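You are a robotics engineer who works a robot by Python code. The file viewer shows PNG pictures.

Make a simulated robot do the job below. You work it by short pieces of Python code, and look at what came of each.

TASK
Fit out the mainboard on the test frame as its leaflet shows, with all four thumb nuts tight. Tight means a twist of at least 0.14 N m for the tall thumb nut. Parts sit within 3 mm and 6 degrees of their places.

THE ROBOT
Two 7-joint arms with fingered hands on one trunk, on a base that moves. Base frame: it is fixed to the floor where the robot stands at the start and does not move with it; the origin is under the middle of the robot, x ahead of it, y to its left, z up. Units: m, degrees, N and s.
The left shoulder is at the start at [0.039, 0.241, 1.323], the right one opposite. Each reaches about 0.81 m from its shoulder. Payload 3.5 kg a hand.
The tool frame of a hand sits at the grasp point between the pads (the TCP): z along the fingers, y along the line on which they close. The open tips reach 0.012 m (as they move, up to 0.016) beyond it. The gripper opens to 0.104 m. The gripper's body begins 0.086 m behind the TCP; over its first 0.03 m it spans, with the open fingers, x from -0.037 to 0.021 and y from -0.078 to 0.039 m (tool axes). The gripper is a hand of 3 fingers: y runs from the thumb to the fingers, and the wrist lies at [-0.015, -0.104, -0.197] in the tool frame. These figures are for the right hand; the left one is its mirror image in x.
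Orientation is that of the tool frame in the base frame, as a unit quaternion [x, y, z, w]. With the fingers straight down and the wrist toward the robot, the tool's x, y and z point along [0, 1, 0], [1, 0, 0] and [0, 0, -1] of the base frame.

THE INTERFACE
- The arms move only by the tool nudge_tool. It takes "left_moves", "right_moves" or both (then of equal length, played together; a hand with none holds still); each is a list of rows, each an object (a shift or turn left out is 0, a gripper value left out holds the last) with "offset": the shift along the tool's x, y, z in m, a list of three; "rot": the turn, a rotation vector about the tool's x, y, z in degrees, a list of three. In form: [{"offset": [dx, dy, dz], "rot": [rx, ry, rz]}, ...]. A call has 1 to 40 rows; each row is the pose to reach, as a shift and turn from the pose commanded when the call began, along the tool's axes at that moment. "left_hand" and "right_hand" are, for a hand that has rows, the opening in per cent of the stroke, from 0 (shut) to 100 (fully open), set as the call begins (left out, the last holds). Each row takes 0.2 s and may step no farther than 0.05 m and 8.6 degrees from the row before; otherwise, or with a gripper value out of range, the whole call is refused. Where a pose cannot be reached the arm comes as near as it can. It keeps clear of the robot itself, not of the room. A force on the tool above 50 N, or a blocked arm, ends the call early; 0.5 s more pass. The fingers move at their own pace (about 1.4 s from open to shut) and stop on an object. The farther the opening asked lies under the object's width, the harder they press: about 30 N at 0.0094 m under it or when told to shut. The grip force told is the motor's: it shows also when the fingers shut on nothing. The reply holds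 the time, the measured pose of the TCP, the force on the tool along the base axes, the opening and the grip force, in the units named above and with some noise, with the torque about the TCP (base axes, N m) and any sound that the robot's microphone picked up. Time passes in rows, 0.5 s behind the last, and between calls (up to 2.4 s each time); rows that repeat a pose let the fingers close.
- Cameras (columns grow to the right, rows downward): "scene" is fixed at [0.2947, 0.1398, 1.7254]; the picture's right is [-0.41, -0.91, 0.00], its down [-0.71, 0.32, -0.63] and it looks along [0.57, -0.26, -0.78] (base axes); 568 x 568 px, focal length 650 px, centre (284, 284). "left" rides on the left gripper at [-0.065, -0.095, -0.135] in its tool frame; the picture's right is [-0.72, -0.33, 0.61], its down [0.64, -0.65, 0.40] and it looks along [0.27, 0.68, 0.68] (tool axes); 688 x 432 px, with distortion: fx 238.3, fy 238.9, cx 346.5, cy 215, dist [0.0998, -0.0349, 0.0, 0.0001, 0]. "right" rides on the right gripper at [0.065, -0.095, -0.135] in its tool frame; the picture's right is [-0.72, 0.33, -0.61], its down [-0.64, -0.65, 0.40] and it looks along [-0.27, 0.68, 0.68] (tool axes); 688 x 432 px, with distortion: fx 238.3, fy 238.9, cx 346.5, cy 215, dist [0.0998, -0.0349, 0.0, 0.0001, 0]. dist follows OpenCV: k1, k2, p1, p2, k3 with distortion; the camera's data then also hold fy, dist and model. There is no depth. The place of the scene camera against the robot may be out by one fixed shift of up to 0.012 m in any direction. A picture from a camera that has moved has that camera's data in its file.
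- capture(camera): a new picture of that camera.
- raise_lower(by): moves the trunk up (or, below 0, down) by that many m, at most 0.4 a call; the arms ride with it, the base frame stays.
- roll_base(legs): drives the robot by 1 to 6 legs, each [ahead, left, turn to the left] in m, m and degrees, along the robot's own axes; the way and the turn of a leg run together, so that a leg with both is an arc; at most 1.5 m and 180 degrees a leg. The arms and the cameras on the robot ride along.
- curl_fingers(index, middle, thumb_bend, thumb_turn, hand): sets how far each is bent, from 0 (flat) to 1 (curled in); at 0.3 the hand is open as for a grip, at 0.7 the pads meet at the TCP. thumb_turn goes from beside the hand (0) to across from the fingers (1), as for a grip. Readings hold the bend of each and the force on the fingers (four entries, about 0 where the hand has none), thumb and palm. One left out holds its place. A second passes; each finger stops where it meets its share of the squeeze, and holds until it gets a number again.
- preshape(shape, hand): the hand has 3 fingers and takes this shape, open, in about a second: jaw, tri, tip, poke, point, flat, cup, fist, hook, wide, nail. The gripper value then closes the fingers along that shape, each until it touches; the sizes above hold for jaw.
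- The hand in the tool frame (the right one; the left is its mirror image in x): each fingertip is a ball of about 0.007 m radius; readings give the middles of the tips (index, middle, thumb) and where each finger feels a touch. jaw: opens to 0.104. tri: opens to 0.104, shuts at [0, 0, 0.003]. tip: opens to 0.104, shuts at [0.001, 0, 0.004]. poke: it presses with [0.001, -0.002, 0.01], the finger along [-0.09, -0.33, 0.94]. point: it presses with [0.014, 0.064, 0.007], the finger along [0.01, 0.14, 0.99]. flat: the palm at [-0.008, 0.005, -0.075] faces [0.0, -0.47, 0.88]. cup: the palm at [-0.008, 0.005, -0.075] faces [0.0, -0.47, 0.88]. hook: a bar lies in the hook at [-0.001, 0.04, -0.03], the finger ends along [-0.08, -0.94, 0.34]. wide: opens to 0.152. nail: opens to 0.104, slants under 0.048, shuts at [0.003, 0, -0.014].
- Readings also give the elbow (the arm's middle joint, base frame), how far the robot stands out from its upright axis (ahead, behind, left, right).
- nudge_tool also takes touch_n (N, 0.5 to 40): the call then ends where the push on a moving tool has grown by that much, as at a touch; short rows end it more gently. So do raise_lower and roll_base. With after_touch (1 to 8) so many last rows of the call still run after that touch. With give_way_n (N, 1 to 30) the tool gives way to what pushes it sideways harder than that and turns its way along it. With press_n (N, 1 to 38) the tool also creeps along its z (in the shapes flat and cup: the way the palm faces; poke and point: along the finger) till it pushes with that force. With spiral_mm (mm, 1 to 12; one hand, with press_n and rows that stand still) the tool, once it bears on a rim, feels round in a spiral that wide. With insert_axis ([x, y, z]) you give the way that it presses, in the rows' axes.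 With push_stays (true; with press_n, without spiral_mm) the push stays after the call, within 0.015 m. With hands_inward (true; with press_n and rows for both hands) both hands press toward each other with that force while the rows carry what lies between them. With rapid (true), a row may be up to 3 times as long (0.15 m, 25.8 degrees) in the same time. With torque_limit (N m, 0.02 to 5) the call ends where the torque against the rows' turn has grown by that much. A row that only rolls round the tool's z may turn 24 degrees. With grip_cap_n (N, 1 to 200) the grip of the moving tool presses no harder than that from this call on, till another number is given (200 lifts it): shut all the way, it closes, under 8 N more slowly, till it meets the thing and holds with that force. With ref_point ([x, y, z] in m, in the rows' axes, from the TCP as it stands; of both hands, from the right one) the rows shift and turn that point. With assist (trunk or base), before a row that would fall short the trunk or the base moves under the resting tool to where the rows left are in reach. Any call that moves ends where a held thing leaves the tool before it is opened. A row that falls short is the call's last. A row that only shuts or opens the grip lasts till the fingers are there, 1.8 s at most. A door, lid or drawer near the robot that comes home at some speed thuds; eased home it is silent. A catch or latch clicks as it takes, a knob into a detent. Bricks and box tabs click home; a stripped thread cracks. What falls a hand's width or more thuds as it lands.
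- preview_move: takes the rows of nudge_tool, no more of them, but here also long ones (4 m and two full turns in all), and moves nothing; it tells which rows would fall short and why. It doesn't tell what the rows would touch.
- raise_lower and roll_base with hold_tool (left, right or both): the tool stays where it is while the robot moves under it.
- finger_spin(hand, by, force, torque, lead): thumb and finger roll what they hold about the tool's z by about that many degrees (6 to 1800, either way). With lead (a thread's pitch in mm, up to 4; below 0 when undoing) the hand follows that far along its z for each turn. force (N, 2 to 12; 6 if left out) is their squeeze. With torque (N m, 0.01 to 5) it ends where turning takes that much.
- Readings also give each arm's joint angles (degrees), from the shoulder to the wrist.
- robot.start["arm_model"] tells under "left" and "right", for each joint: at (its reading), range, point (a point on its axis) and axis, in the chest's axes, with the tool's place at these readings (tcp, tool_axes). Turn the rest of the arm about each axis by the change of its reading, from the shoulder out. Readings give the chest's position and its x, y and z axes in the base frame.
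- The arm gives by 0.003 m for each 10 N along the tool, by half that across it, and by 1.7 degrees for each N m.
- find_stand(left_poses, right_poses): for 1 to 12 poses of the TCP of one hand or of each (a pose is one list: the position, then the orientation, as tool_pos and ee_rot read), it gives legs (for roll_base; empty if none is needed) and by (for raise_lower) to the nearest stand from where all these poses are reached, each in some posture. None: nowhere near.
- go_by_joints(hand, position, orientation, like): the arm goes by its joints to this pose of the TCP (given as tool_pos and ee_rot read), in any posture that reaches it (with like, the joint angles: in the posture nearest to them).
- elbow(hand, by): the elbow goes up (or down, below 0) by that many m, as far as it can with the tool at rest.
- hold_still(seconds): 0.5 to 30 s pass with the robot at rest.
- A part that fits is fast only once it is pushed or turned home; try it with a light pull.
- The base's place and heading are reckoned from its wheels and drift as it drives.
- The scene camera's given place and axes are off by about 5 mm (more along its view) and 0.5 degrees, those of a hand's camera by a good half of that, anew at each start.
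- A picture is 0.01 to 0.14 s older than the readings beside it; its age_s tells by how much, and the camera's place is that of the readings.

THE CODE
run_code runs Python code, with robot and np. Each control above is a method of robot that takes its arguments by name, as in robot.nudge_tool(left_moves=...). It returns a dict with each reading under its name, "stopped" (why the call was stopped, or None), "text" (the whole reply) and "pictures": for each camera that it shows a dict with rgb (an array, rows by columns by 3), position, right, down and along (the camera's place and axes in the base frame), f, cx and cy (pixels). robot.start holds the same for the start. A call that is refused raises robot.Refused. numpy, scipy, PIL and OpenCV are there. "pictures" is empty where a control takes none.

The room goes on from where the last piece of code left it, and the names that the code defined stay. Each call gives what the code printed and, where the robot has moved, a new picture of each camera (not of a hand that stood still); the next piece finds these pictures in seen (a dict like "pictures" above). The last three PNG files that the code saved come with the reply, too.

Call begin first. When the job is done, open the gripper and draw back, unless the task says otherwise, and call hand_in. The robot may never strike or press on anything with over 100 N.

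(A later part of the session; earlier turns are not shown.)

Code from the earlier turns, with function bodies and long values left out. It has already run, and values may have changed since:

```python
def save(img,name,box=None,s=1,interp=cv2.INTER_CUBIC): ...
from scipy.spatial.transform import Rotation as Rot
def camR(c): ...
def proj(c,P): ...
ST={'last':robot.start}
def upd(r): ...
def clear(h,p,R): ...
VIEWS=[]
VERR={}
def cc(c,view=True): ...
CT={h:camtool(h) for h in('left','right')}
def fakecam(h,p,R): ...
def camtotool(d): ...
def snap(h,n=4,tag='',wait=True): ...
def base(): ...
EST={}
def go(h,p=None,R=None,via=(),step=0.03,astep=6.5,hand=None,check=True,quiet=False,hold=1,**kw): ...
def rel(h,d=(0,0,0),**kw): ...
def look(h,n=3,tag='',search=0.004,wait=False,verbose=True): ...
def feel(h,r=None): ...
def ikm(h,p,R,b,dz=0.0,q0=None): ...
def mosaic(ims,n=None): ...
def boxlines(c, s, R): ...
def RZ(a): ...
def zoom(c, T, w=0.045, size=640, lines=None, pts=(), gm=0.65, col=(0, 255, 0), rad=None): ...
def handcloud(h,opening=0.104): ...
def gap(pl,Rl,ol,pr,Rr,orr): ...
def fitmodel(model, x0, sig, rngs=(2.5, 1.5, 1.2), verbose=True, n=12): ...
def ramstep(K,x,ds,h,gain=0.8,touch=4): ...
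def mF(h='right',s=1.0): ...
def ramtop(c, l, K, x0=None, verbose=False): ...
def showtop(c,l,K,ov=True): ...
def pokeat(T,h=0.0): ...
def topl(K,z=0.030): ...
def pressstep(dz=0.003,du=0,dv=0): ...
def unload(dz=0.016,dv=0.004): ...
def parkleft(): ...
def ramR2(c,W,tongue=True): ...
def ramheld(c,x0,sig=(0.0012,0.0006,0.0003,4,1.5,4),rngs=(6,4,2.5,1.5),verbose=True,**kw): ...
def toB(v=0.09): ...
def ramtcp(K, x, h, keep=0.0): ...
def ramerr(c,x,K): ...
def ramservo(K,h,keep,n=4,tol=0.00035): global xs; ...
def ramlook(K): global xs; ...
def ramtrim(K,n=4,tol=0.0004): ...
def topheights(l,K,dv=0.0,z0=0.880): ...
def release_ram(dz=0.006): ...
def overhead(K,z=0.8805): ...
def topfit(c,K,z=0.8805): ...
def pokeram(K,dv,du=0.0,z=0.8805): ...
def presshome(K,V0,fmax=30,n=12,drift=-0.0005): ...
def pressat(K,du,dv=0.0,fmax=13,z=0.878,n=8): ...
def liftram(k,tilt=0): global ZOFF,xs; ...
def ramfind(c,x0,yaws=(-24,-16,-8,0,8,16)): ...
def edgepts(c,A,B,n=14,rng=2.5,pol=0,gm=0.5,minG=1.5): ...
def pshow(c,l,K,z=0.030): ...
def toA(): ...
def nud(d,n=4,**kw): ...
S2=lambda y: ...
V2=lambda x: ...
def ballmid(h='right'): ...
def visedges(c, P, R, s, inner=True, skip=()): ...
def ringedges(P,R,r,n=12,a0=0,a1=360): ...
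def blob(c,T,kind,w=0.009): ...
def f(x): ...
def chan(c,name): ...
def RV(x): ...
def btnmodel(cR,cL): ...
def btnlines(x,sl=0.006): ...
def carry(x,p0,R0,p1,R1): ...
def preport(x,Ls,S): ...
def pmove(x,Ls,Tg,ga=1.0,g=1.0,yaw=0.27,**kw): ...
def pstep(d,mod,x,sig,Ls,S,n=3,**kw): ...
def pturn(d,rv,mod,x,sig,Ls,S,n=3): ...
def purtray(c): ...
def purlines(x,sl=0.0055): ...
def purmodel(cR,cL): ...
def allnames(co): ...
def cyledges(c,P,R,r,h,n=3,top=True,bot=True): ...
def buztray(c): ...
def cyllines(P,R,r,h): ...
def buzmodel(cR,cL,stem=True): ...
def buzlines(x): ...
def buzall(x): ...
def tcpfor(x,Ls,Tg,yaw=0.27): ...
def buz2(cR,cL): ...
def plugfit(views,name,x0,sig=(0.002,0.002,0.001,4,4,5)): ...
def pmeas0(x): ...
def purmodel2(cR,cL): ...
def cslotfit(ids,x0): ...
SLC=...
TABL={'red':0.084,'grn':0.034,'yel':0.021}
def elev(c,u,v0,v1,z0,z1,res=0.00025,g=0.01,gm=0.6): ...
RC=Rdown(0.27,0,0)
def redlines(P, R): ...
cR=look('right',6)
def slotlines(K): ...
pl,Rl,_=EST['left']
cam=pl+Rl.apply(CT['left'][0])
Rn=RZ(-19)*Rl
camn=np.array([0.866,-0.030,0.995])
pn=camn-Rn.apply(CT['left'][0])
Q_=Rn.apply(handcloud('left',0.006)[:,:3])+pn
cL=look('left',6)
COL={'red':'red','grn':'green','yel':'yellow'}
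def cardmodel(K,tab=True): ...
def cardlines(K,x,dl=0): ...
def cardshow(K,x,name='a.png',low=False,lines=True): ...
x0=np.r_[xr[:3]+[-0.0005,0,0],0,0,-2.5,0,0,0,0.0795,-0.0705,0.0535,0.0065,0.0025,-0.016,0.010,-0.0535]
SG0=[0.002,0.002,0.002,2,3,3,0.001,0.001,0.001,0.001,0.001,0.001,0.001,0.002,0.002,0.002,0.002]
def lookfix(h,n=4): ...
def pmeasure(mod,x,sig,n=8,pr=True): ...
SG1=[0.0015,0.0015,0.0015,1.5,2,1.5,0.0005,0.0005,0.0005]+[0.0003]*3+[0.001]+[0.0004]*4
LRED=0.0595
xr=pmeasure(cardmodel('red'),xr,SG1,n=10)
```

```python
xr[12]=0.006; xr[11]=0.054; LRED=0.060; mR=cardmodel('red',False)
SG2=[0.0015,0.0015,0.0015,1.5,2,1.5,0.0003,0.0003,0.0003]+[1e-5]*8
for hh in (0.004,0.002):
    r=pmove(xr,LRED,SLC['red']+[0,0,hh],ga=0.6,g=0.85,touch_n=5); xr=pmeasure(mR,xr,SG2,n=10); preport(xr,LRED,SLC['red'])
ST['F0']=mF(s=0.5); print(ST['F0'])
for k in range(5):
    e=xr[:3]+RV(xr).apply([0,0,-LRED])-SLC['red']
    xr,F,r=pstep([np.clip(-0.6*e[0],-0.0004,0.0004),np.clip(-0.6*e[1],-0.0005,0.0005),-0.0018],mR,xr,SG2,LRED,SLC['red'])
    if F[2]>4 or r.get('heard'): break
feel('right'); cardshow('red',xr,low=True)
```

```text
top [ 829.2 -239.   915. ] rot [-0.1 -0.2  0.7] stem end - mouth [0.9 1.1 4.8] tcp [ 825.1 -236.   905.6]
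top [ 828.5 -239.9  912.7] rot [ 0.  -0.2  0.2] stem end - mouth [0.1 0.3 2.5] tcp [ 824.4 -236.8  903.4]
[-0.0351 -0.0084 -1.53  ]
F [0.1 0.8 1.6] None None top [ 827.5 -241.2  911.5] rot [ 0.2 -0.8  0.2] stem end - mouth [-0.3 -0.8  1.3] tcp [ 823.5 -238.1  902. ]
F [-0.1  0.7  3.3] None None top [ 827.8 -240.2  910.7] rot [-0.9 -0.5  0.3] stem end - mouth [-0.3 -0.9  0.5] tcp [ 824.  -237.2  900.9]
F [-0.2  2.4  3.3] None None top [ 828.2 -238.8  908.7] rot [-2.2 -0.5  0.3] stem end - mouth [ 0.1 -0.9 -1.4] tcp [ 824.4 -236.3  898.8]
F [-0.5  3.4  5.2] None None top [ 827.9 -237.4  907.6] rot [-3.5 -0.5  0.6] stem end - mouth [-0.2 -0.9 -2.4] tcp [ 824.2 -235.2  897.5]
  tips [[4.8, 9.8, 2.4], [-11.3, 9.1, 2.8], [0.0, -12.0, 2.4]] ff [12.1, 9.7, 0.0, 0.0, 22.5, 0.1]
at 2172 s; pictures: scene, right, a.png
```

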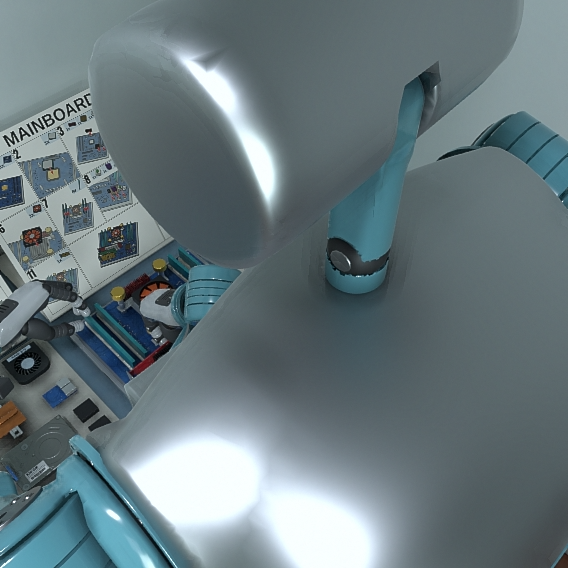

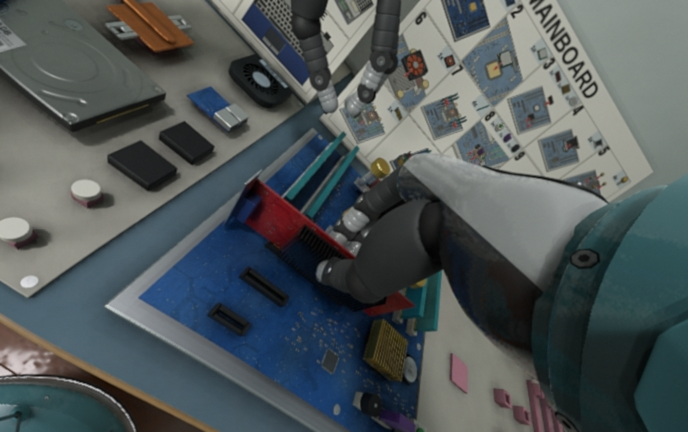

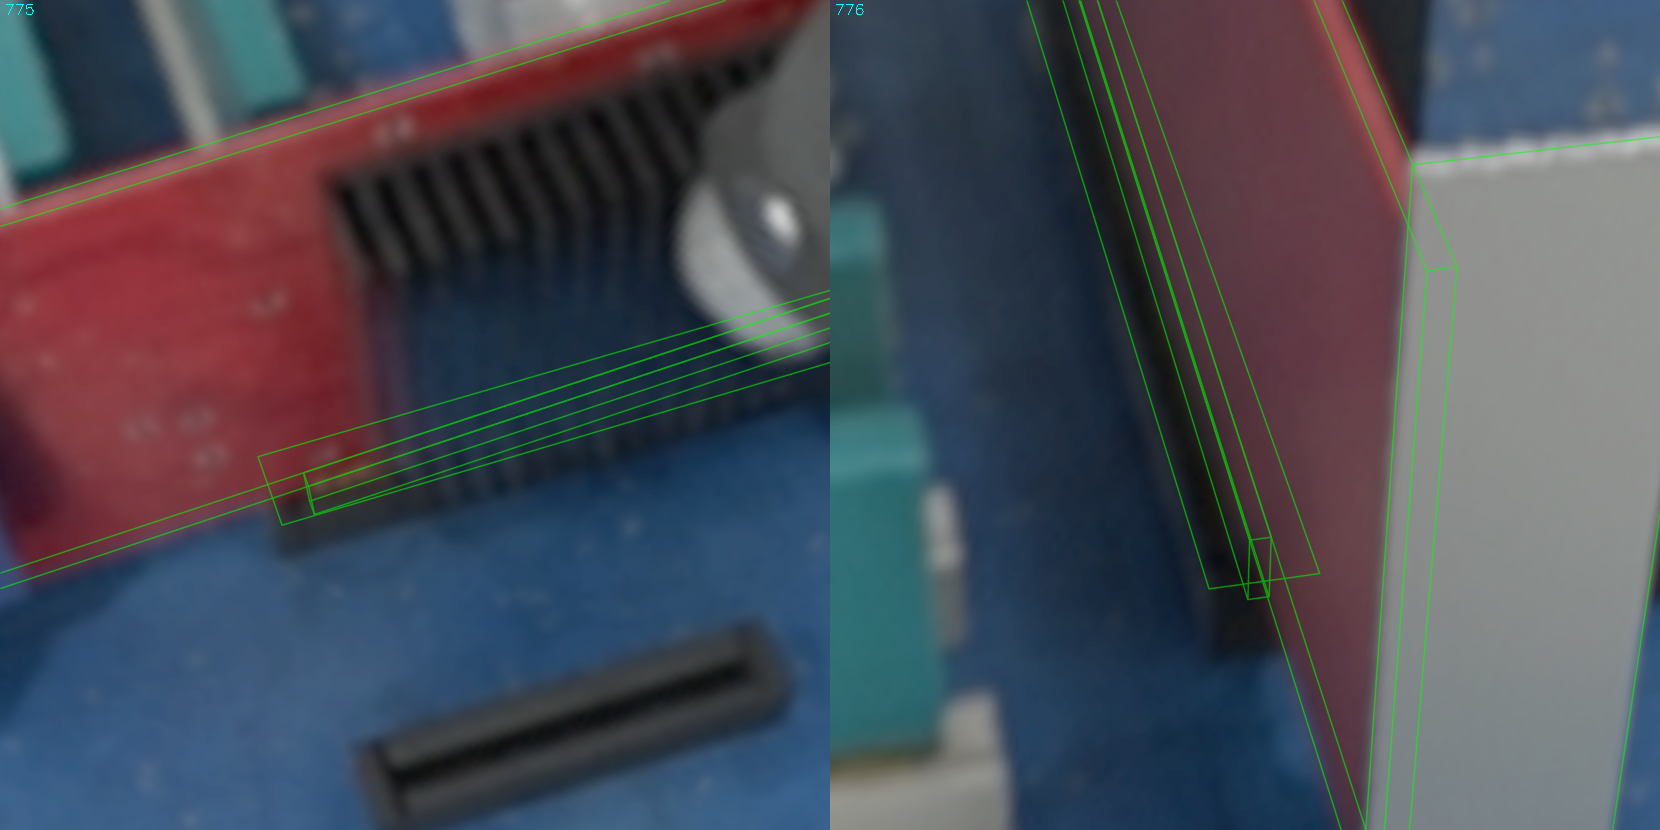

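```python
xr,F,r=pstep([0,-0.0005,0.005],mR,xr,SG2,LRED,SLC['red'],n=4)
xr,F,r=pstep([0,0,0.003],mR,xr,SG2,LRED,SLC['red'],n=3)
for hh in (0.003,0.0025):
    r=pmove(xr,LRED,SLC['red']+[0,0.0004,hh],ga=0.9,g=0.85,touch_n=5); xr=pmeasure(mR,xr,SG2,n=10); preport(xr,LRED,SLC['red'])
print(mF(s=0.5)-ST['F0']); feel('right'); cardshow('red',xr,low=True)
```

```text
F [-0.   1.3 -3.1] None None top [ 828.7 -239.2  908.9] rot [-1.8  0.4  0.6] stem end - mouth [-0.3 -0.9 -1.3] tcp [ 824.8 -236.4  899.5]
F [ 0.4  0.5 -0. ] None None top [ 829.6 -240.3  912.1] rot [-0.5  1.3  3.6] stem end - mouth [-0.4 -0.6  1.9] tcp [ 824.5 -237.3  903.6]
top [ 827.8 -240.3  913.9] rot [-1.   0.1  0.2] stem end - mouth [-1.  -1.1  3.7] tcp [ 824.  -236.8  905. ]
top [ 828.6 -238.2  912.5] rot [ 0.3 -0.6  1.9] stem end - mouth [0.7 2.4 2.3] tcp [ 825.  -235.5  903.4]
[0.3669 0.0994 0.04  ]
  tips [[8.9, 9.8, 3.4], [-11.7, 10.9, 3.1], [-0.5, -12.6, 3.2]] ff [12.9, 7.7, 0.1, 0.0, 20.8, 0.0]
at 2178 s; pictures: scene, right, a.png
```

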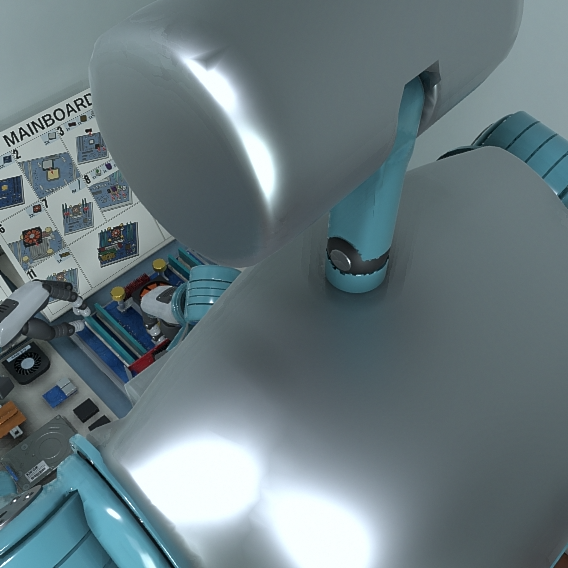

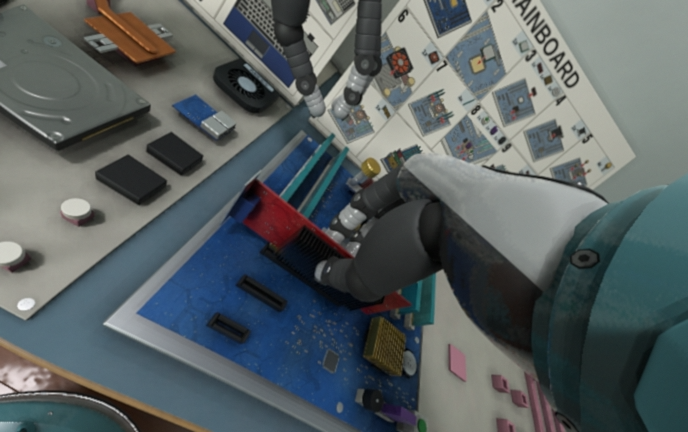

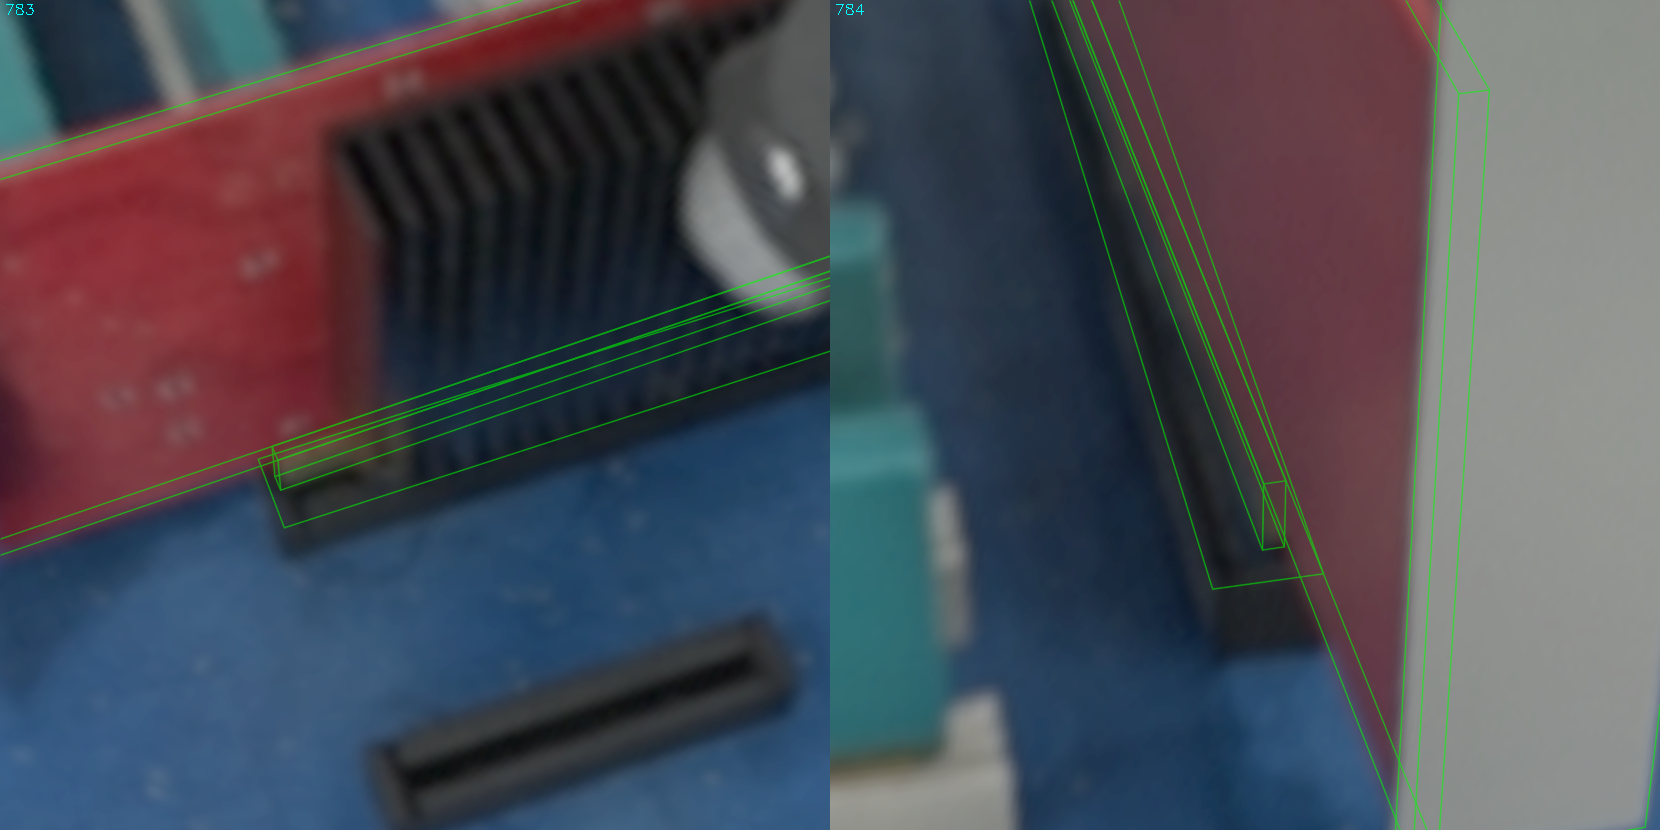

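```python
mF(s=1.0); xr=pmeasure(mR,xr,SG2,n=10); preport(xr,LRED,SLC['red']); feel('right')
def palign(mod,x,sig,Ls,S,Tg,n=5,tol=(0.0005,0.0005,0.001),rtol=(0.5,1.0,0.45),g=0.6):
    for k in range(n):
        e=x[:3]+RV(x).apply([0,0,-Ls])-(S+Tg); a=np.abs(x[3:6]-[0,0,0.27])
        if (np.abs(e)<tol).all() and (a<rtol).all(): break
        r=pmove(x,Ls,S+Tg,ga=g,g=g if np.linalg.norm(e)<0.004 else 0.9,touch_n=5); x=pmeasure(mod,x,sig,n=10); preport(x,Ls,S)
    return x
xr=palign(mR,xr,SG2,LRED,SLC['red'],np.array([0,0.0004,0.0028]),n=6); feel('right'); cardshow('red',xr,low=True)
```

```text
top [ 828.4 -236.3  914.9] rot [-0.7  2.6  1.2] stem end - mouth [-2.9  3.2  4.7] tcp [ 825.  -235.3  904.1]
  tips [[4.7, 11.3, 4.3], [-13.0, 8.7, 3.5], [1.8, -10.0, 3.2]] ff [13.7, 5.6, 0.0, 0.0, 19.3, 0.1]
top [ 828.1 -239.4  913.2] rot [ 0.3 -0.2  0.6] stem end - mouth [-0.3  1.1  3. ] tcp [ 825.2 -238.5  902.5]
top [ 829.6 -239.2  916.3] rot [-0.6 -1.2  0.7] stem end - mouth [2.3 0.4 6.1] tcp [ 826.2 -239.   903.4]
top [ 828.1 -240.5  916.3] rot [-0.6  0.  -0. ] stem end - mouth [-0.6 -0.9  6.2] tcp [ 825.9 -239.2  902.1]
top [ 828.9 -238.1  916.2] rot [ 0.2  0.2 -0.5] stem end - mouth [0.1 2.2 6. ] tcp [ 826.2 -239.3  901.8]
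top [ 828.5 -234.7  915.8] rot [ 2.1 -0.7 -0.4] stem end - mouth [0.6 7.7 5.7] tcp [ 826.  -239.9  901.4]
r p=[ 825.6 -240.9  902.7] psi=-1.2 z=[0.031 0.022] F=[1.2 0.8 1.3] T=[-0.01 -0.04  0.  ] op=7.2 gf=24.3 elb=[ 0.54 -0.47  1.03] q=[11, 11, -48, 112, -14, -83, 50] STOP stopped in row 3 (right hand): touch {'right_touch': [[0.0064, 0.0056, 0.0024], [-0.0117, 0.0058, 0.0025], [-0.001, -0.007, 0.003]]}
top [ 829.1 -236.   913.7] rot [ 3.   1.3 -0.5] stem end - mouth [-0.8  7.4  3.6] tcp [ 825.9 -242.1  901.8]
  tips [[6.7, 9.8, 3.0], [-10.9, 10.8, 2.7], [-1.2, -13.0, 2.6]] ff [12.2, 9.1, 0.0, 0.1, 20.9, 0.1]
at 2184 s; pictures: scene, right, a.png
```

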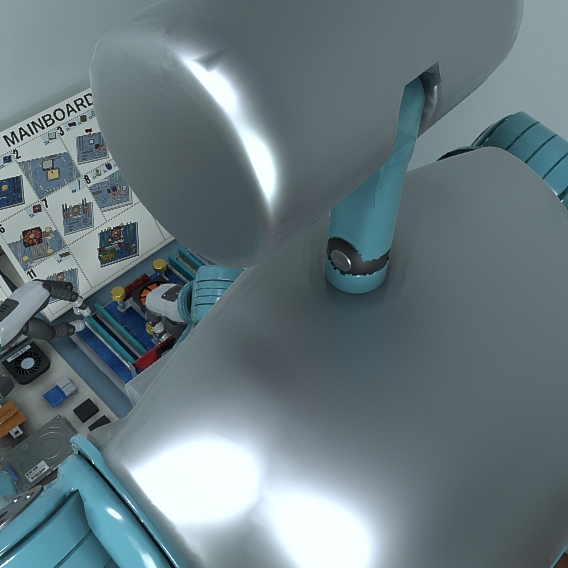

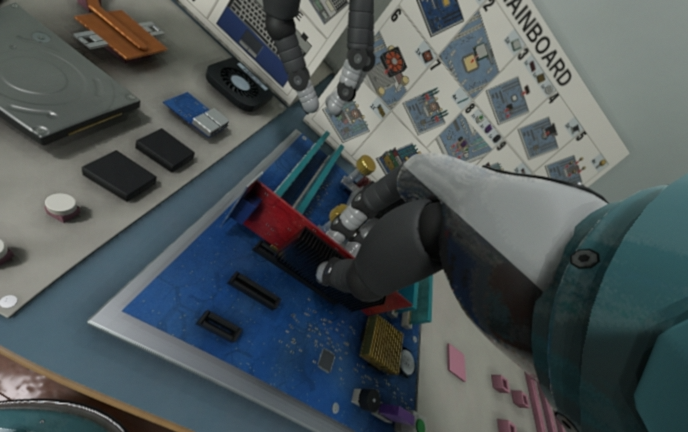

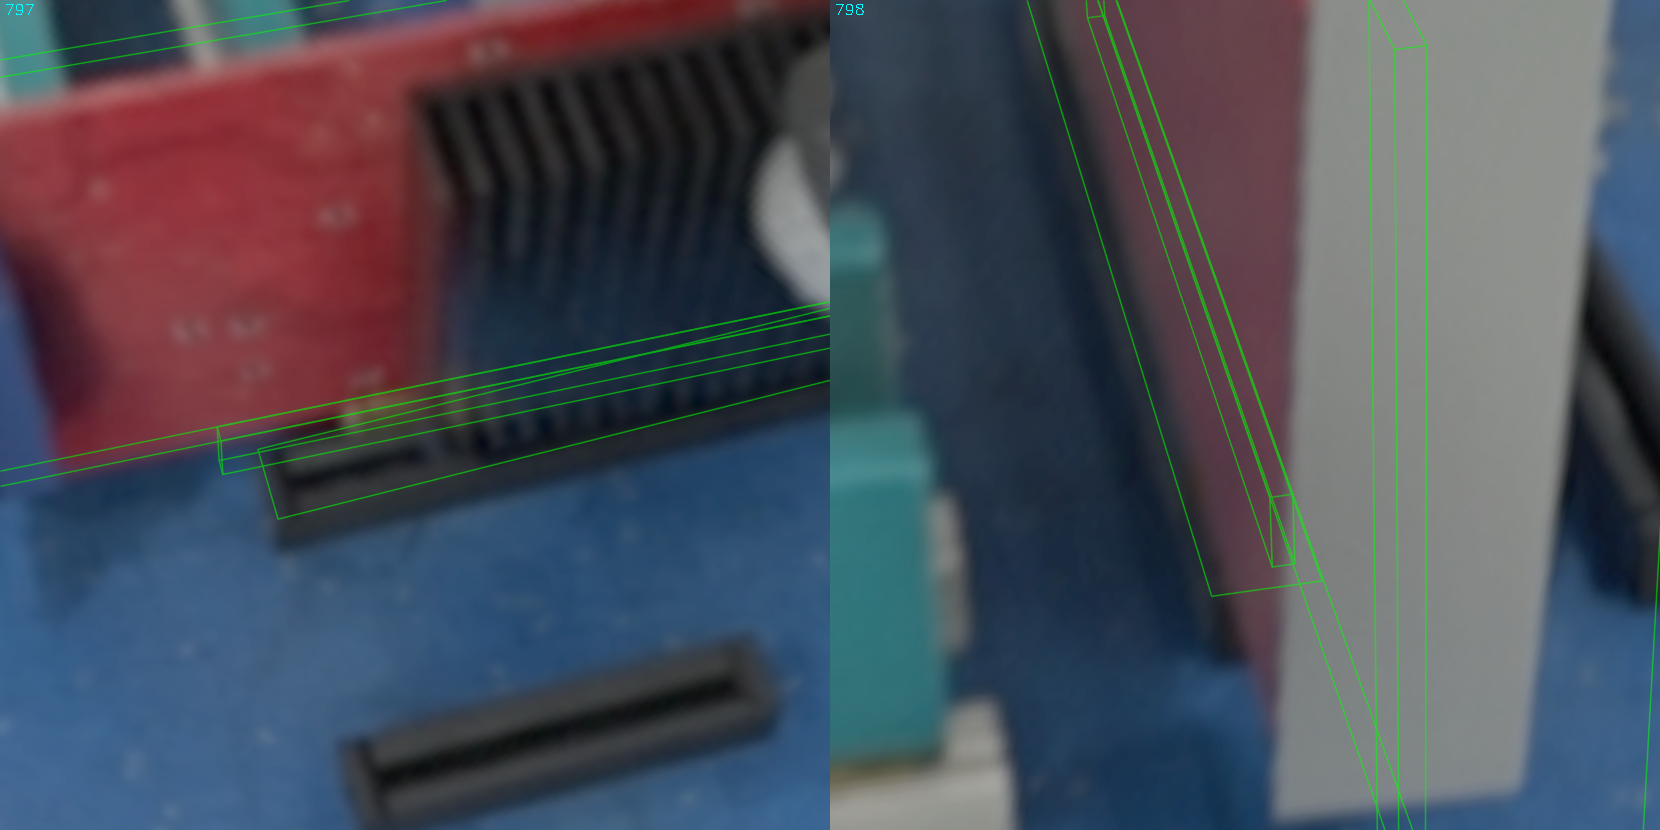

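```python
r=rel('right',(0,0,0.010),step=0.003)
ims=[]
for k in range(4):
    r=upd(robot.hold_still(seconds=0.5)); feel('right'); c=lookfix('left',1); ims.append(zoom(c,[0.825,-0.2,0.90],w=0.06,size=420))
cR=look('right',4); cL=lookfix('left',4); ST['cRL']=(cR,cL)
save(mosaic(ims,4),'b.png')
save(mosaic([zoom(cR,[0.828,-0.235,0.89],w=0.095,size=830),zoom(cL,[0.828,-0.2,0.895],w=0.06,size=830)],2),'a.png')
```

```text
r p=[ 825.5 -241.5  911.5] psi=-1.3 z=[0.028 0.02 ] F=[ 0.1 -0.8 -1.4] T=[ 0.02  0.   -0.03] op=7.6 gf=23.9 elb=[ 0.55 -0.47  1.03] q=[11, 11, -47, 114, -14, -85, 50] {'right_touch': [[0.0054, 0.0064, 0.003], [-0.0134, 0.0064, 0.0032], [-0.0014, -0.0066, 0.0032]]}
  tips [[5.4, 9.8, 3.5], [-11.8, 10.6, 2.6], [-1.2, -13.0, 2.6]] ff [13.9, 7.8, 0.0, 0.1, 21.7, 0.0]
  tips [[5.4, 9.8, 3.5], [-11.8, 10.6, 2.6], [-1.2, -13.0, 2.6]] ff [13.8, 7.8, 0.1, 0.1, 21.5, 0.0]
  tips [[5.4, 9.8, 3.5], [-11.8, 10.6, 2.6], [-1.2, -13.0, 2.6]] ff [14.4, 7.1, 0.0, 0.0, 21.5, 0.0]
  tips [[5.4, 9.8, 3.5], [-11.8, 10.6, 2.6], [0.4, -10.9, 3.3]] ff [14.6, 6.9, 0.1, 0.0, 21.5, 0.0]
locate 803 r [17, 51] inl 67 med 0.10 dTCP mm [-0.45  0.63 -1.21] drot [-0.02 -0.08 -0.12]
  vis p [ 825.8  -242.52  910.67] est err [0.04 0.44 1.13] psi -1.28 [0.0316 0.0228]
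at 2187 s; pictures: scene, right, b.png, a.png
```

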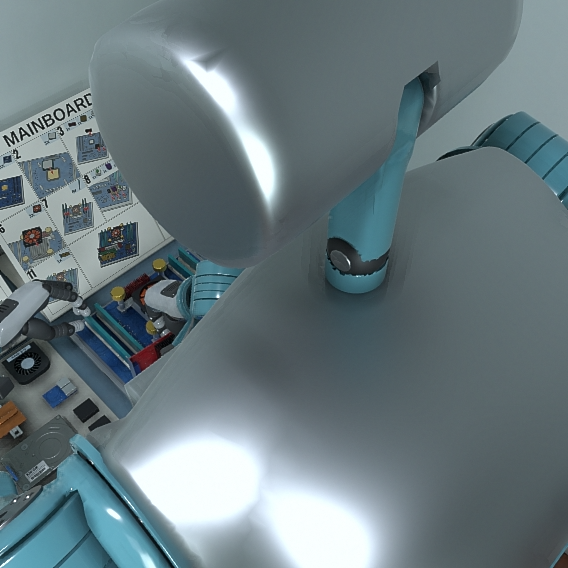

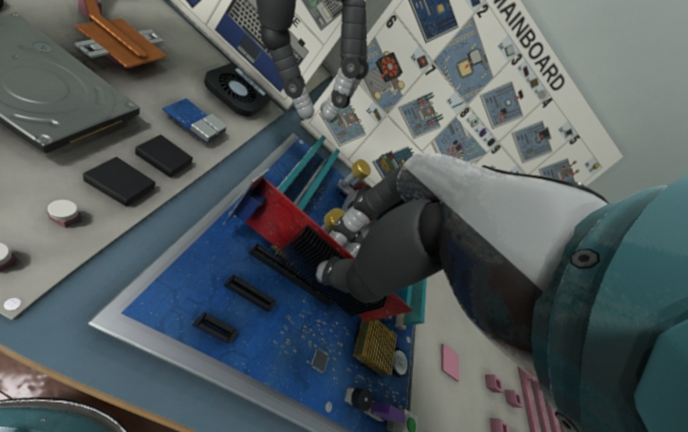

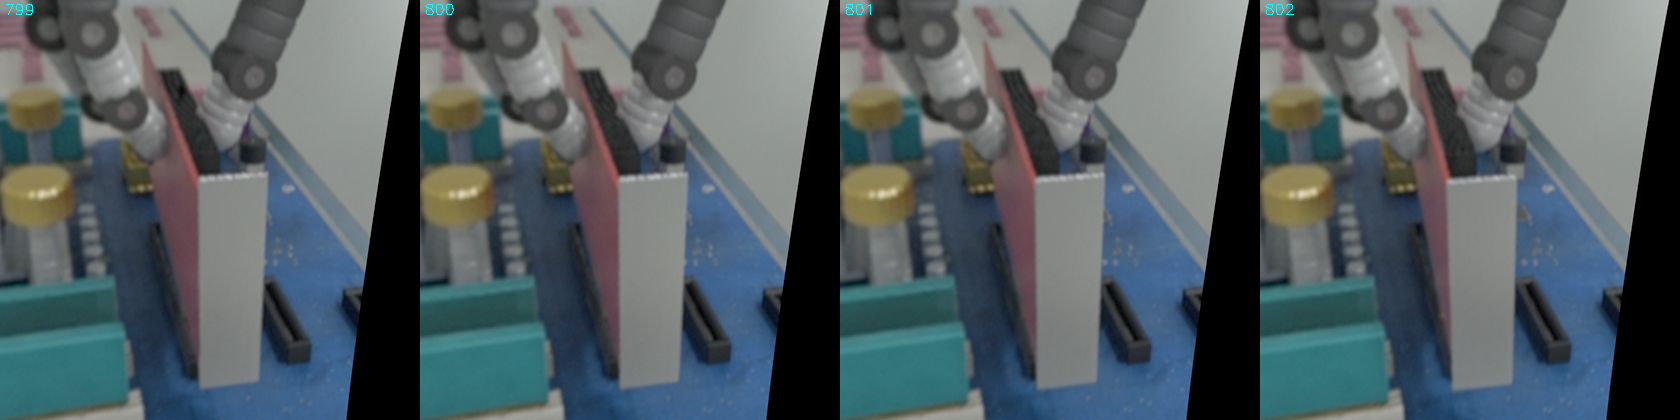

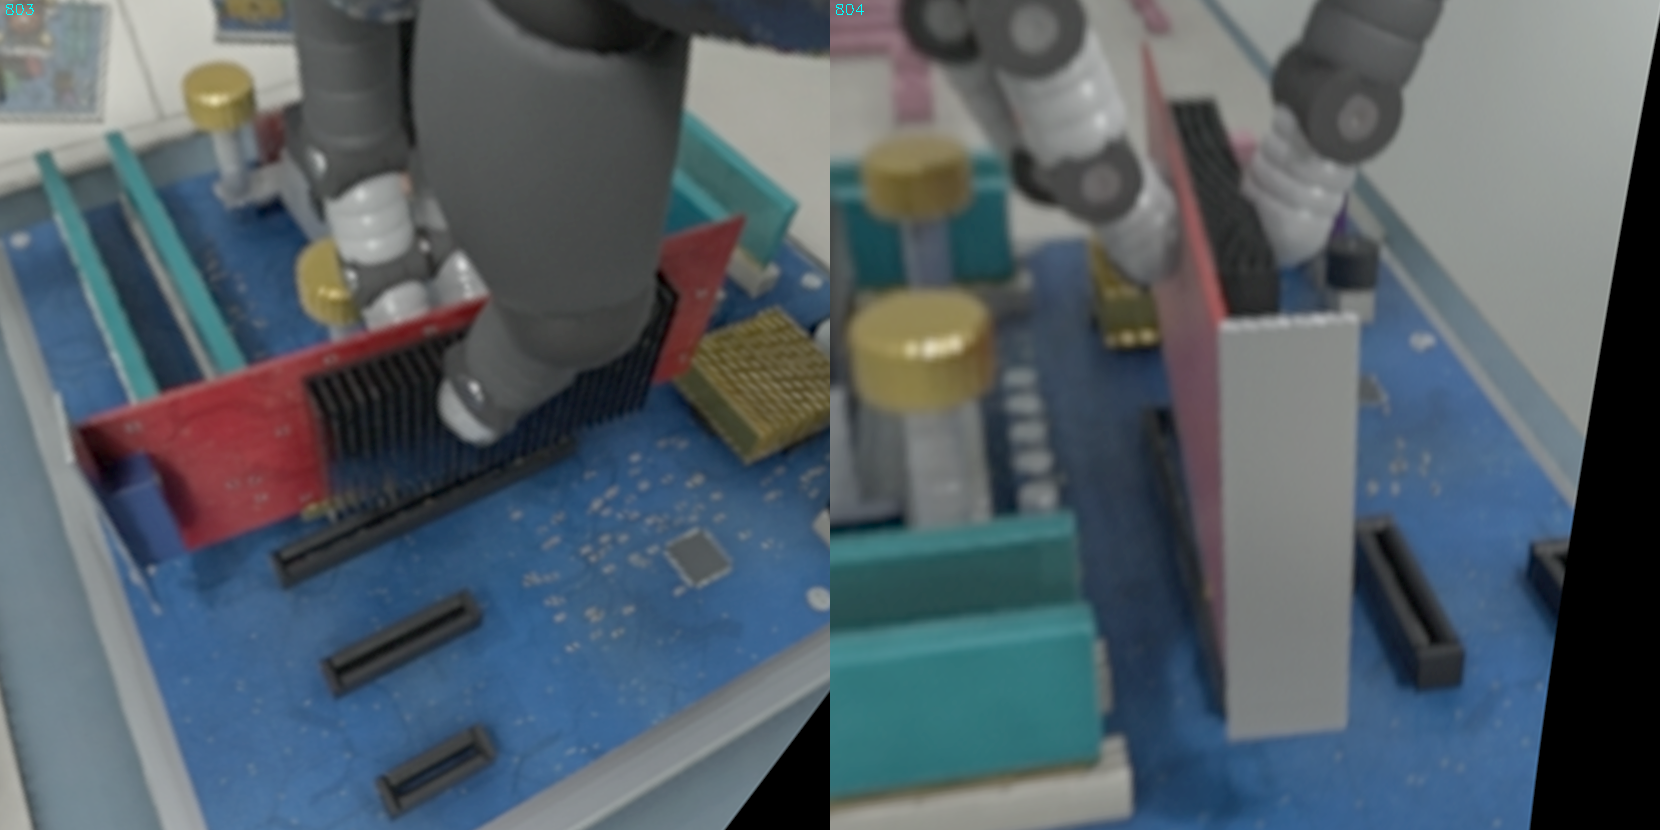

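```python
def escore(model,x,n=8):
    good=0; tot=0
    for e in model(x):
        o=edgepts(e[0],e[1],e[2],n,1.5,e[3] if len(e)>3 else 0); tot+=n
        if o:
            A=np.array(e[1]);B=np.array(e[2]); ts=np.array([k[0] for k in o]); q=proj(cc(e[0]),A+(B-A)*ts[:,None])
            r_=((np.array([k[1] for k in o])-q)*np.array([k[2] for k in o])).sum(1); good+=(np.abs(r_)<0.6).sum()
    return good/tot
_cardmodel=cardmodel
def cardmodel2(K):
    def mk(cR,cL):
        m0=_cardmodel(K,False)(cR,cL)
        def m(x):
            E=m0(x); P=x[:3]; R=RV(x); V=lambda *k:P+R.apply(k)
            for A,B,ch,d in ST['extraR']: E.append((cR,V(*A),V(*B),(ch,R.apply(np.array(d,float)))))
            return E
        return m
    return mk
def cmeasure(mod,x,sig,n=8,pr=True):
    cR=look('right',4,verbose=False); cL=lookfix('left',4); ST['cRL']=(cR,cL); m=mod(cR,cL)
    y=carry(x,*ST['pp'],*EST['right'][:2]); ST['pp']=(EST['right'][0].copy(),EST['right'][1])
    best=None
    starts=[y]+[carry(ST['nom'][0],*ST['nom'][1:],*EST['right'][:2])+np.r_[0,0,0,0,0,dy,np.zeros(len(x)-6)] for dy in (0,-2.5,2.5)]
    for k,s in enumerate(starts):
        s=s.copy(); s[6:]=x[6:]
        z=fitmodel(m,s,sig,n=6,verbose=False,rngs=(6,3.5,2,1.2)); sc=escore(m,z)
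        if best is None or sc>best[0]: best=(sc,z,k)
        if sc>ST['qok']: break
    ST['q']=best[0]; print('[q %.2f/%d]'%(best[0],best[2]),end=' '); return best[1]
pmeasure=cmeasure
# reference: the good fit at views 763/764
ST['extraR']=[]
cR0,cL0=VIEWS[763],VIEWS[764]; xg=xr.copy(); xg[:6]=[0.8291,-0.2397,0.9173,-0.4,0.1,0.6]; xg[6:9]=[0.0006,0.0016,0.0002]
SG3=[0.003,0.003,0.003,3,3,3,0.0003,0.0003,0.0003]+[1e-5]*8
xg=fitmodel(cardmodel2('red')(cR0,cL0),xg,SG3,n=10,verbose=False); print(np.round(xg[:3]*1e3,1),np.round(xg[3:6],1),escore(cardmodel2('red')(cR0,cL0),xg))
V_=lambda *k:xg[:3]+RV(xg).apply(k)
def hsm(h): return [(cR0,V_(-0.002,h[0],h[1]),V_(-0.010,h[0],h[1]),('dark',RV(xg).apply([0,-1.,0]))),(cR0,V_(-0.0008,h[0]-0.002,h[1]),V_(-0.0008,0.012,h[1]),('dark',RV(xg).apply([0,0,-1.])))]
h_=fitmodel(hsm,[0.0355,-0.0065],[0.002,0.002]); print(h_)
ST['extraR']=[((-0.002,h_[0],h_[1]),(-0.010,h_[0],h_[1]),'dark',(0,-1,0)),((-0.0008,h_[0]-0.002,h_[1]),(-0.0008,0.012,h_[1]),'dark',(0,0,-1)),((-0.0008,h_[0],h_[1]-0.004),(-0.0008,h_[0],h_[1]-0.03),'red',(0,1,0))]
ST['nom']=(xg.copy(),*camtotool(cc(cR0))); ST['qok']=0.8; mR=cardmodel2('red'); print(escore(mR(cR0,cL0),xg))
xr[6:9]=xg[6:9]
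import time; t0=time.time(); xr=pmeasure(mR,xr,SG3); preport(xr,LRED,SLC['red']); print(time.time()-t0); cardshow('red',xr)
```

```text
[ 829.1 -239.7  917.3] [-0.4  0.2  0.6] 0.8977272727272727
edges (n,med,mad): [(9, -0.04, 0.0), (12, 0.04, 0.13)]
[ 0.0358 -0.0057]
0.865
[q 0.75/1] top [ 829.4 -247.   919.3] rot [ 0.1  0.7 -4.4] stem end - mouth [ 0.1 -6.7  9.2] tcp [ 825.8 -242.5  910.7]
26.337991952896118
at 2187 s; pictures: a.png
```

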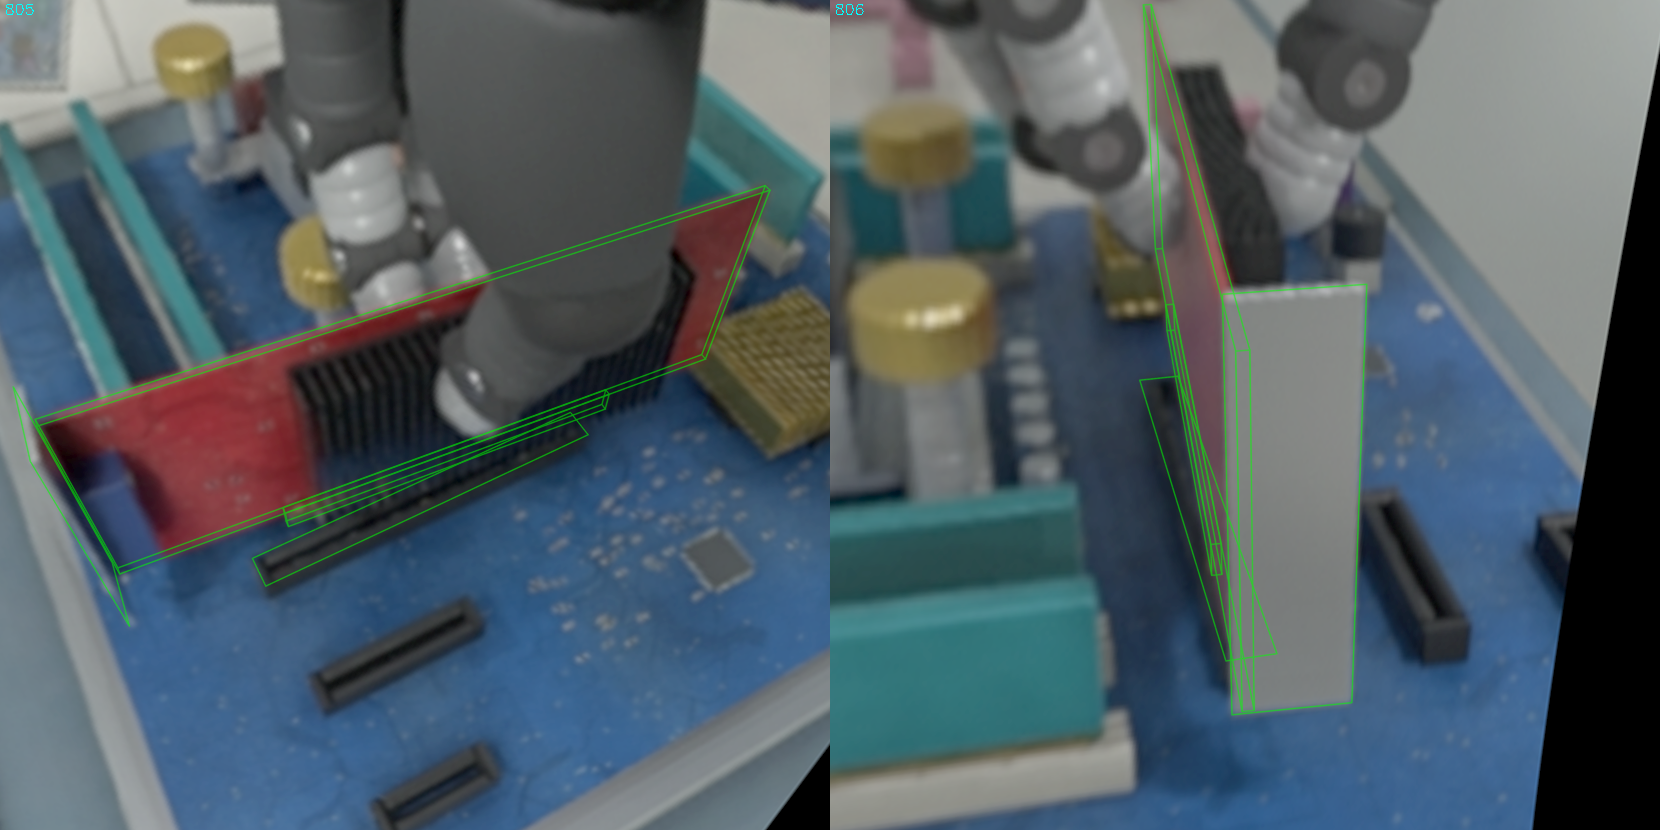

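```python
ST['qok']=0.72
def cmove(x,Ls,Tg,rx=0,ry=0,ga=1.0,g=1.0,yaw=0.27,**kw):
    p0,R0,_=EST['right']; Rt=Rot.from_rotvec(np.radians([rx,ry,0]))*RZ(yaw); dR=Rot.from_rotvec(ga*(Rt*RV(x).inv()).as_rotvec()); tip=x[:3]+RV(x).apply([0,0,-Ls]); Tn=tip+g*(np.array(Tg)-tip)
    p=Tn+dR.apply(p0-tip); R=dR*R0
    assert ST['q']>0.6 and gap(EST['left'][0],EST['left'][1],0.006,p,R,0.016)>0.03
    return go('right',p,R,step=0.003,astep=1.5,quiet=True,**kw)
def corners(K,x,Ls):
    return np.array([RZ(-0.27).apply(x[:3]+RV(x).apply([0,s*TABL[K]/2,-Ls])-SLC[K])-[0,s*TABL[K]/2,0] for s in (1,-1)])
def preport(x,Ls,S):
    tip=x[:3]+RV(x).apply([0,0,-Ls]); s=''
    if ST.get('K'): s='L/R '+str(np.round(corners(ST['K'],x,Ls)*1e3,1).tolist())
    print('rot',np.round(x[3:6],1),'end',np.round((tip-S)*1e3,1),s,'tcp',np.round(EST['right'][0]*1e3,1))
ST['K']='red'
for hh,g_ in ((0.008,1.0),(0.0055,0.8)):
    r=cmove(xr,LRED,SLC['red']+[0,-0.0008,hh],rx=-2.5,ga=g_,g=g_,touch_n=5); xr=pmeasure(mR,xr,SG3); preport(xr,LRED,SLC['red'])
feel('right'); cardshow('red',xr,low=True)
```

```text
[q 0.85/0] rot [-2.6  0.  -0.1] end [ 0.5 -0.1  8.9] L/R [[0.8, -0.1, 7.0], [0.2, -0.0, 10.7]] tcp [ 825.3 -233.8  910.1]
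[q 0.86/0] rot [-2.7 -0.4  0.5] end [ 0.8 -1.5  6.1] L/R [[0.7, -1.6, 4.1], [1.0, -1.5, 8.0]] tcp [ 825.3 -235.6  907.4]
  tips [[5.4, 9.8, 3.5], [-10.4, 10.2, 2.4], [0.6, -12.7, 2.3]] ff [13.5, 7.3, 0.0, 0.0, 20.7, 0.0]
at 2189 s; pictures: scene, right, a.png
```

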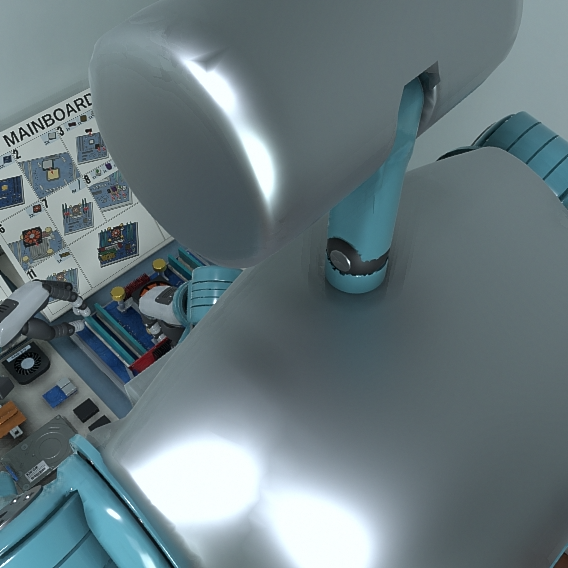

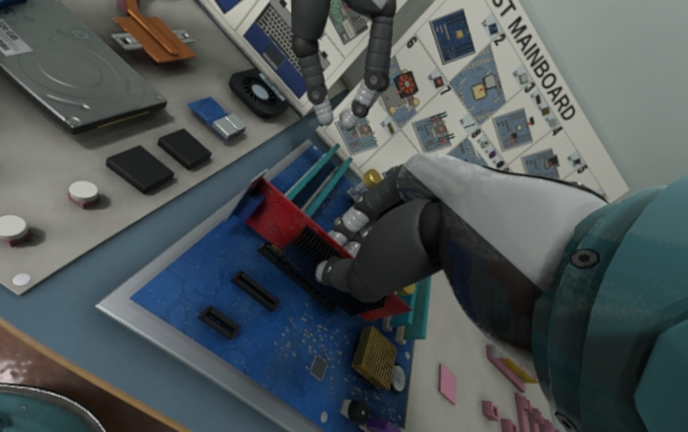

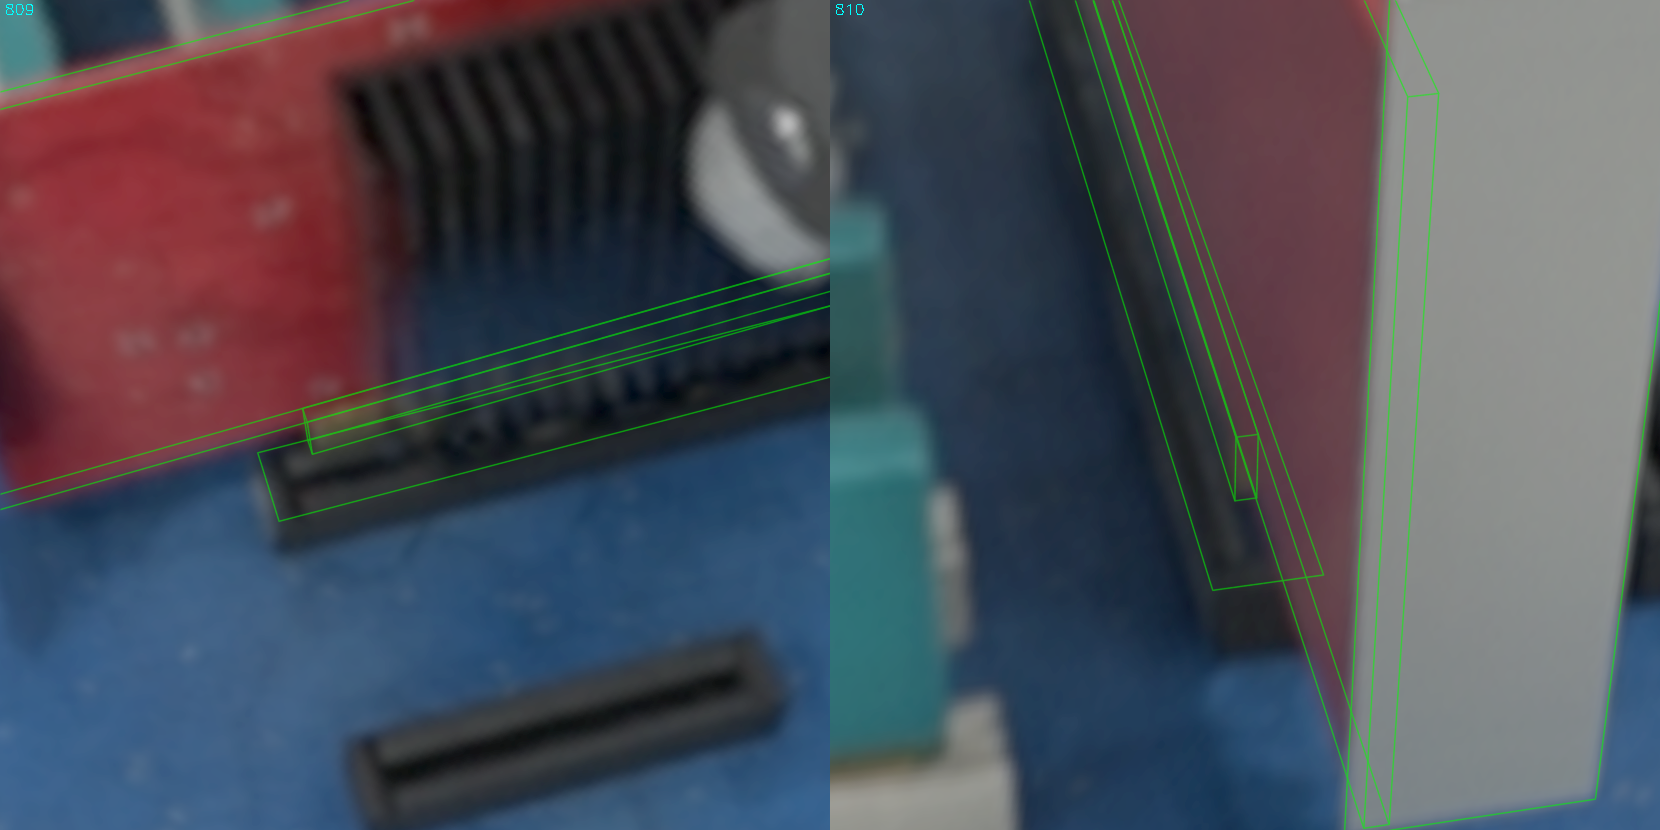

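```python
ST['F0']=mF(s=0.5)
for k in range(5):
    C_=corners('red',xr,LRED); e=C_.mean(0)
    if C_[0,2]<-0.0012: break
    xr,F,r=pstep([np.clip(-0.6*e[0],-0.0005,0.0005),np.clip(-0.5*(e[1]+0.0001),-0.0006,0.0006),-0.0017],mR,xr,SG3,LRED,SLC['red'])
    if F[2]>3.5 or r.get('heard') or ST['q']<0.6: break
feel('right'); cardshow('red',xr,low=True)
```

```text
[q 0.87/0] F [-0.6  0.4  0.4] None None rot [-2.6 -0.5  0.5] end [-0.6  0.1  4.2] L/R [[-0.7, 0.1, 2.3], [-0.4, 0.2, 6.1]] tcp [ 823.8 -233.9  905.5]
[q 0.88/0] F [-0.5  0.4  0.2] None None rot [-2.6 -0.5  0.5] end [-0.4  0.   2. ] L/R [[-0.5, -0.0, 0.1], [-0.2, 0.1, 3.9]] tcp [ 824.  -234.1  903.3]
[q 0.85/0] F [-1.1  0.8  2.6] None None rot [-2.3  0.2  0.3] end [-0.3 -0.1  0.7] L/R [[-0.3, -0.1, -1.0], [-0.3, -0.1, 2.4]] tcp [ 824.8 -234.5  901.9]
[q 0.86/0] F [-0.7  0.1  3.8] None None rot [-2.5 -0.1 -0.4] end [-0.4 -0.1  0.5] L/R [[0.1, -0.2, -1.3], [-0.8, -0.1, 2.3]] tcp [ 824.4 -234.5  901.5]
  tips [[5.4, 9.8, 3.5], [-10.4, 10.2, 2.4], [0.7, -12.4, 3.4]] ff [14.1, 7.6, 0.0, 0.0, 22.3, 0.0]
at 2195 s; pictures: scene, right, a.png
```

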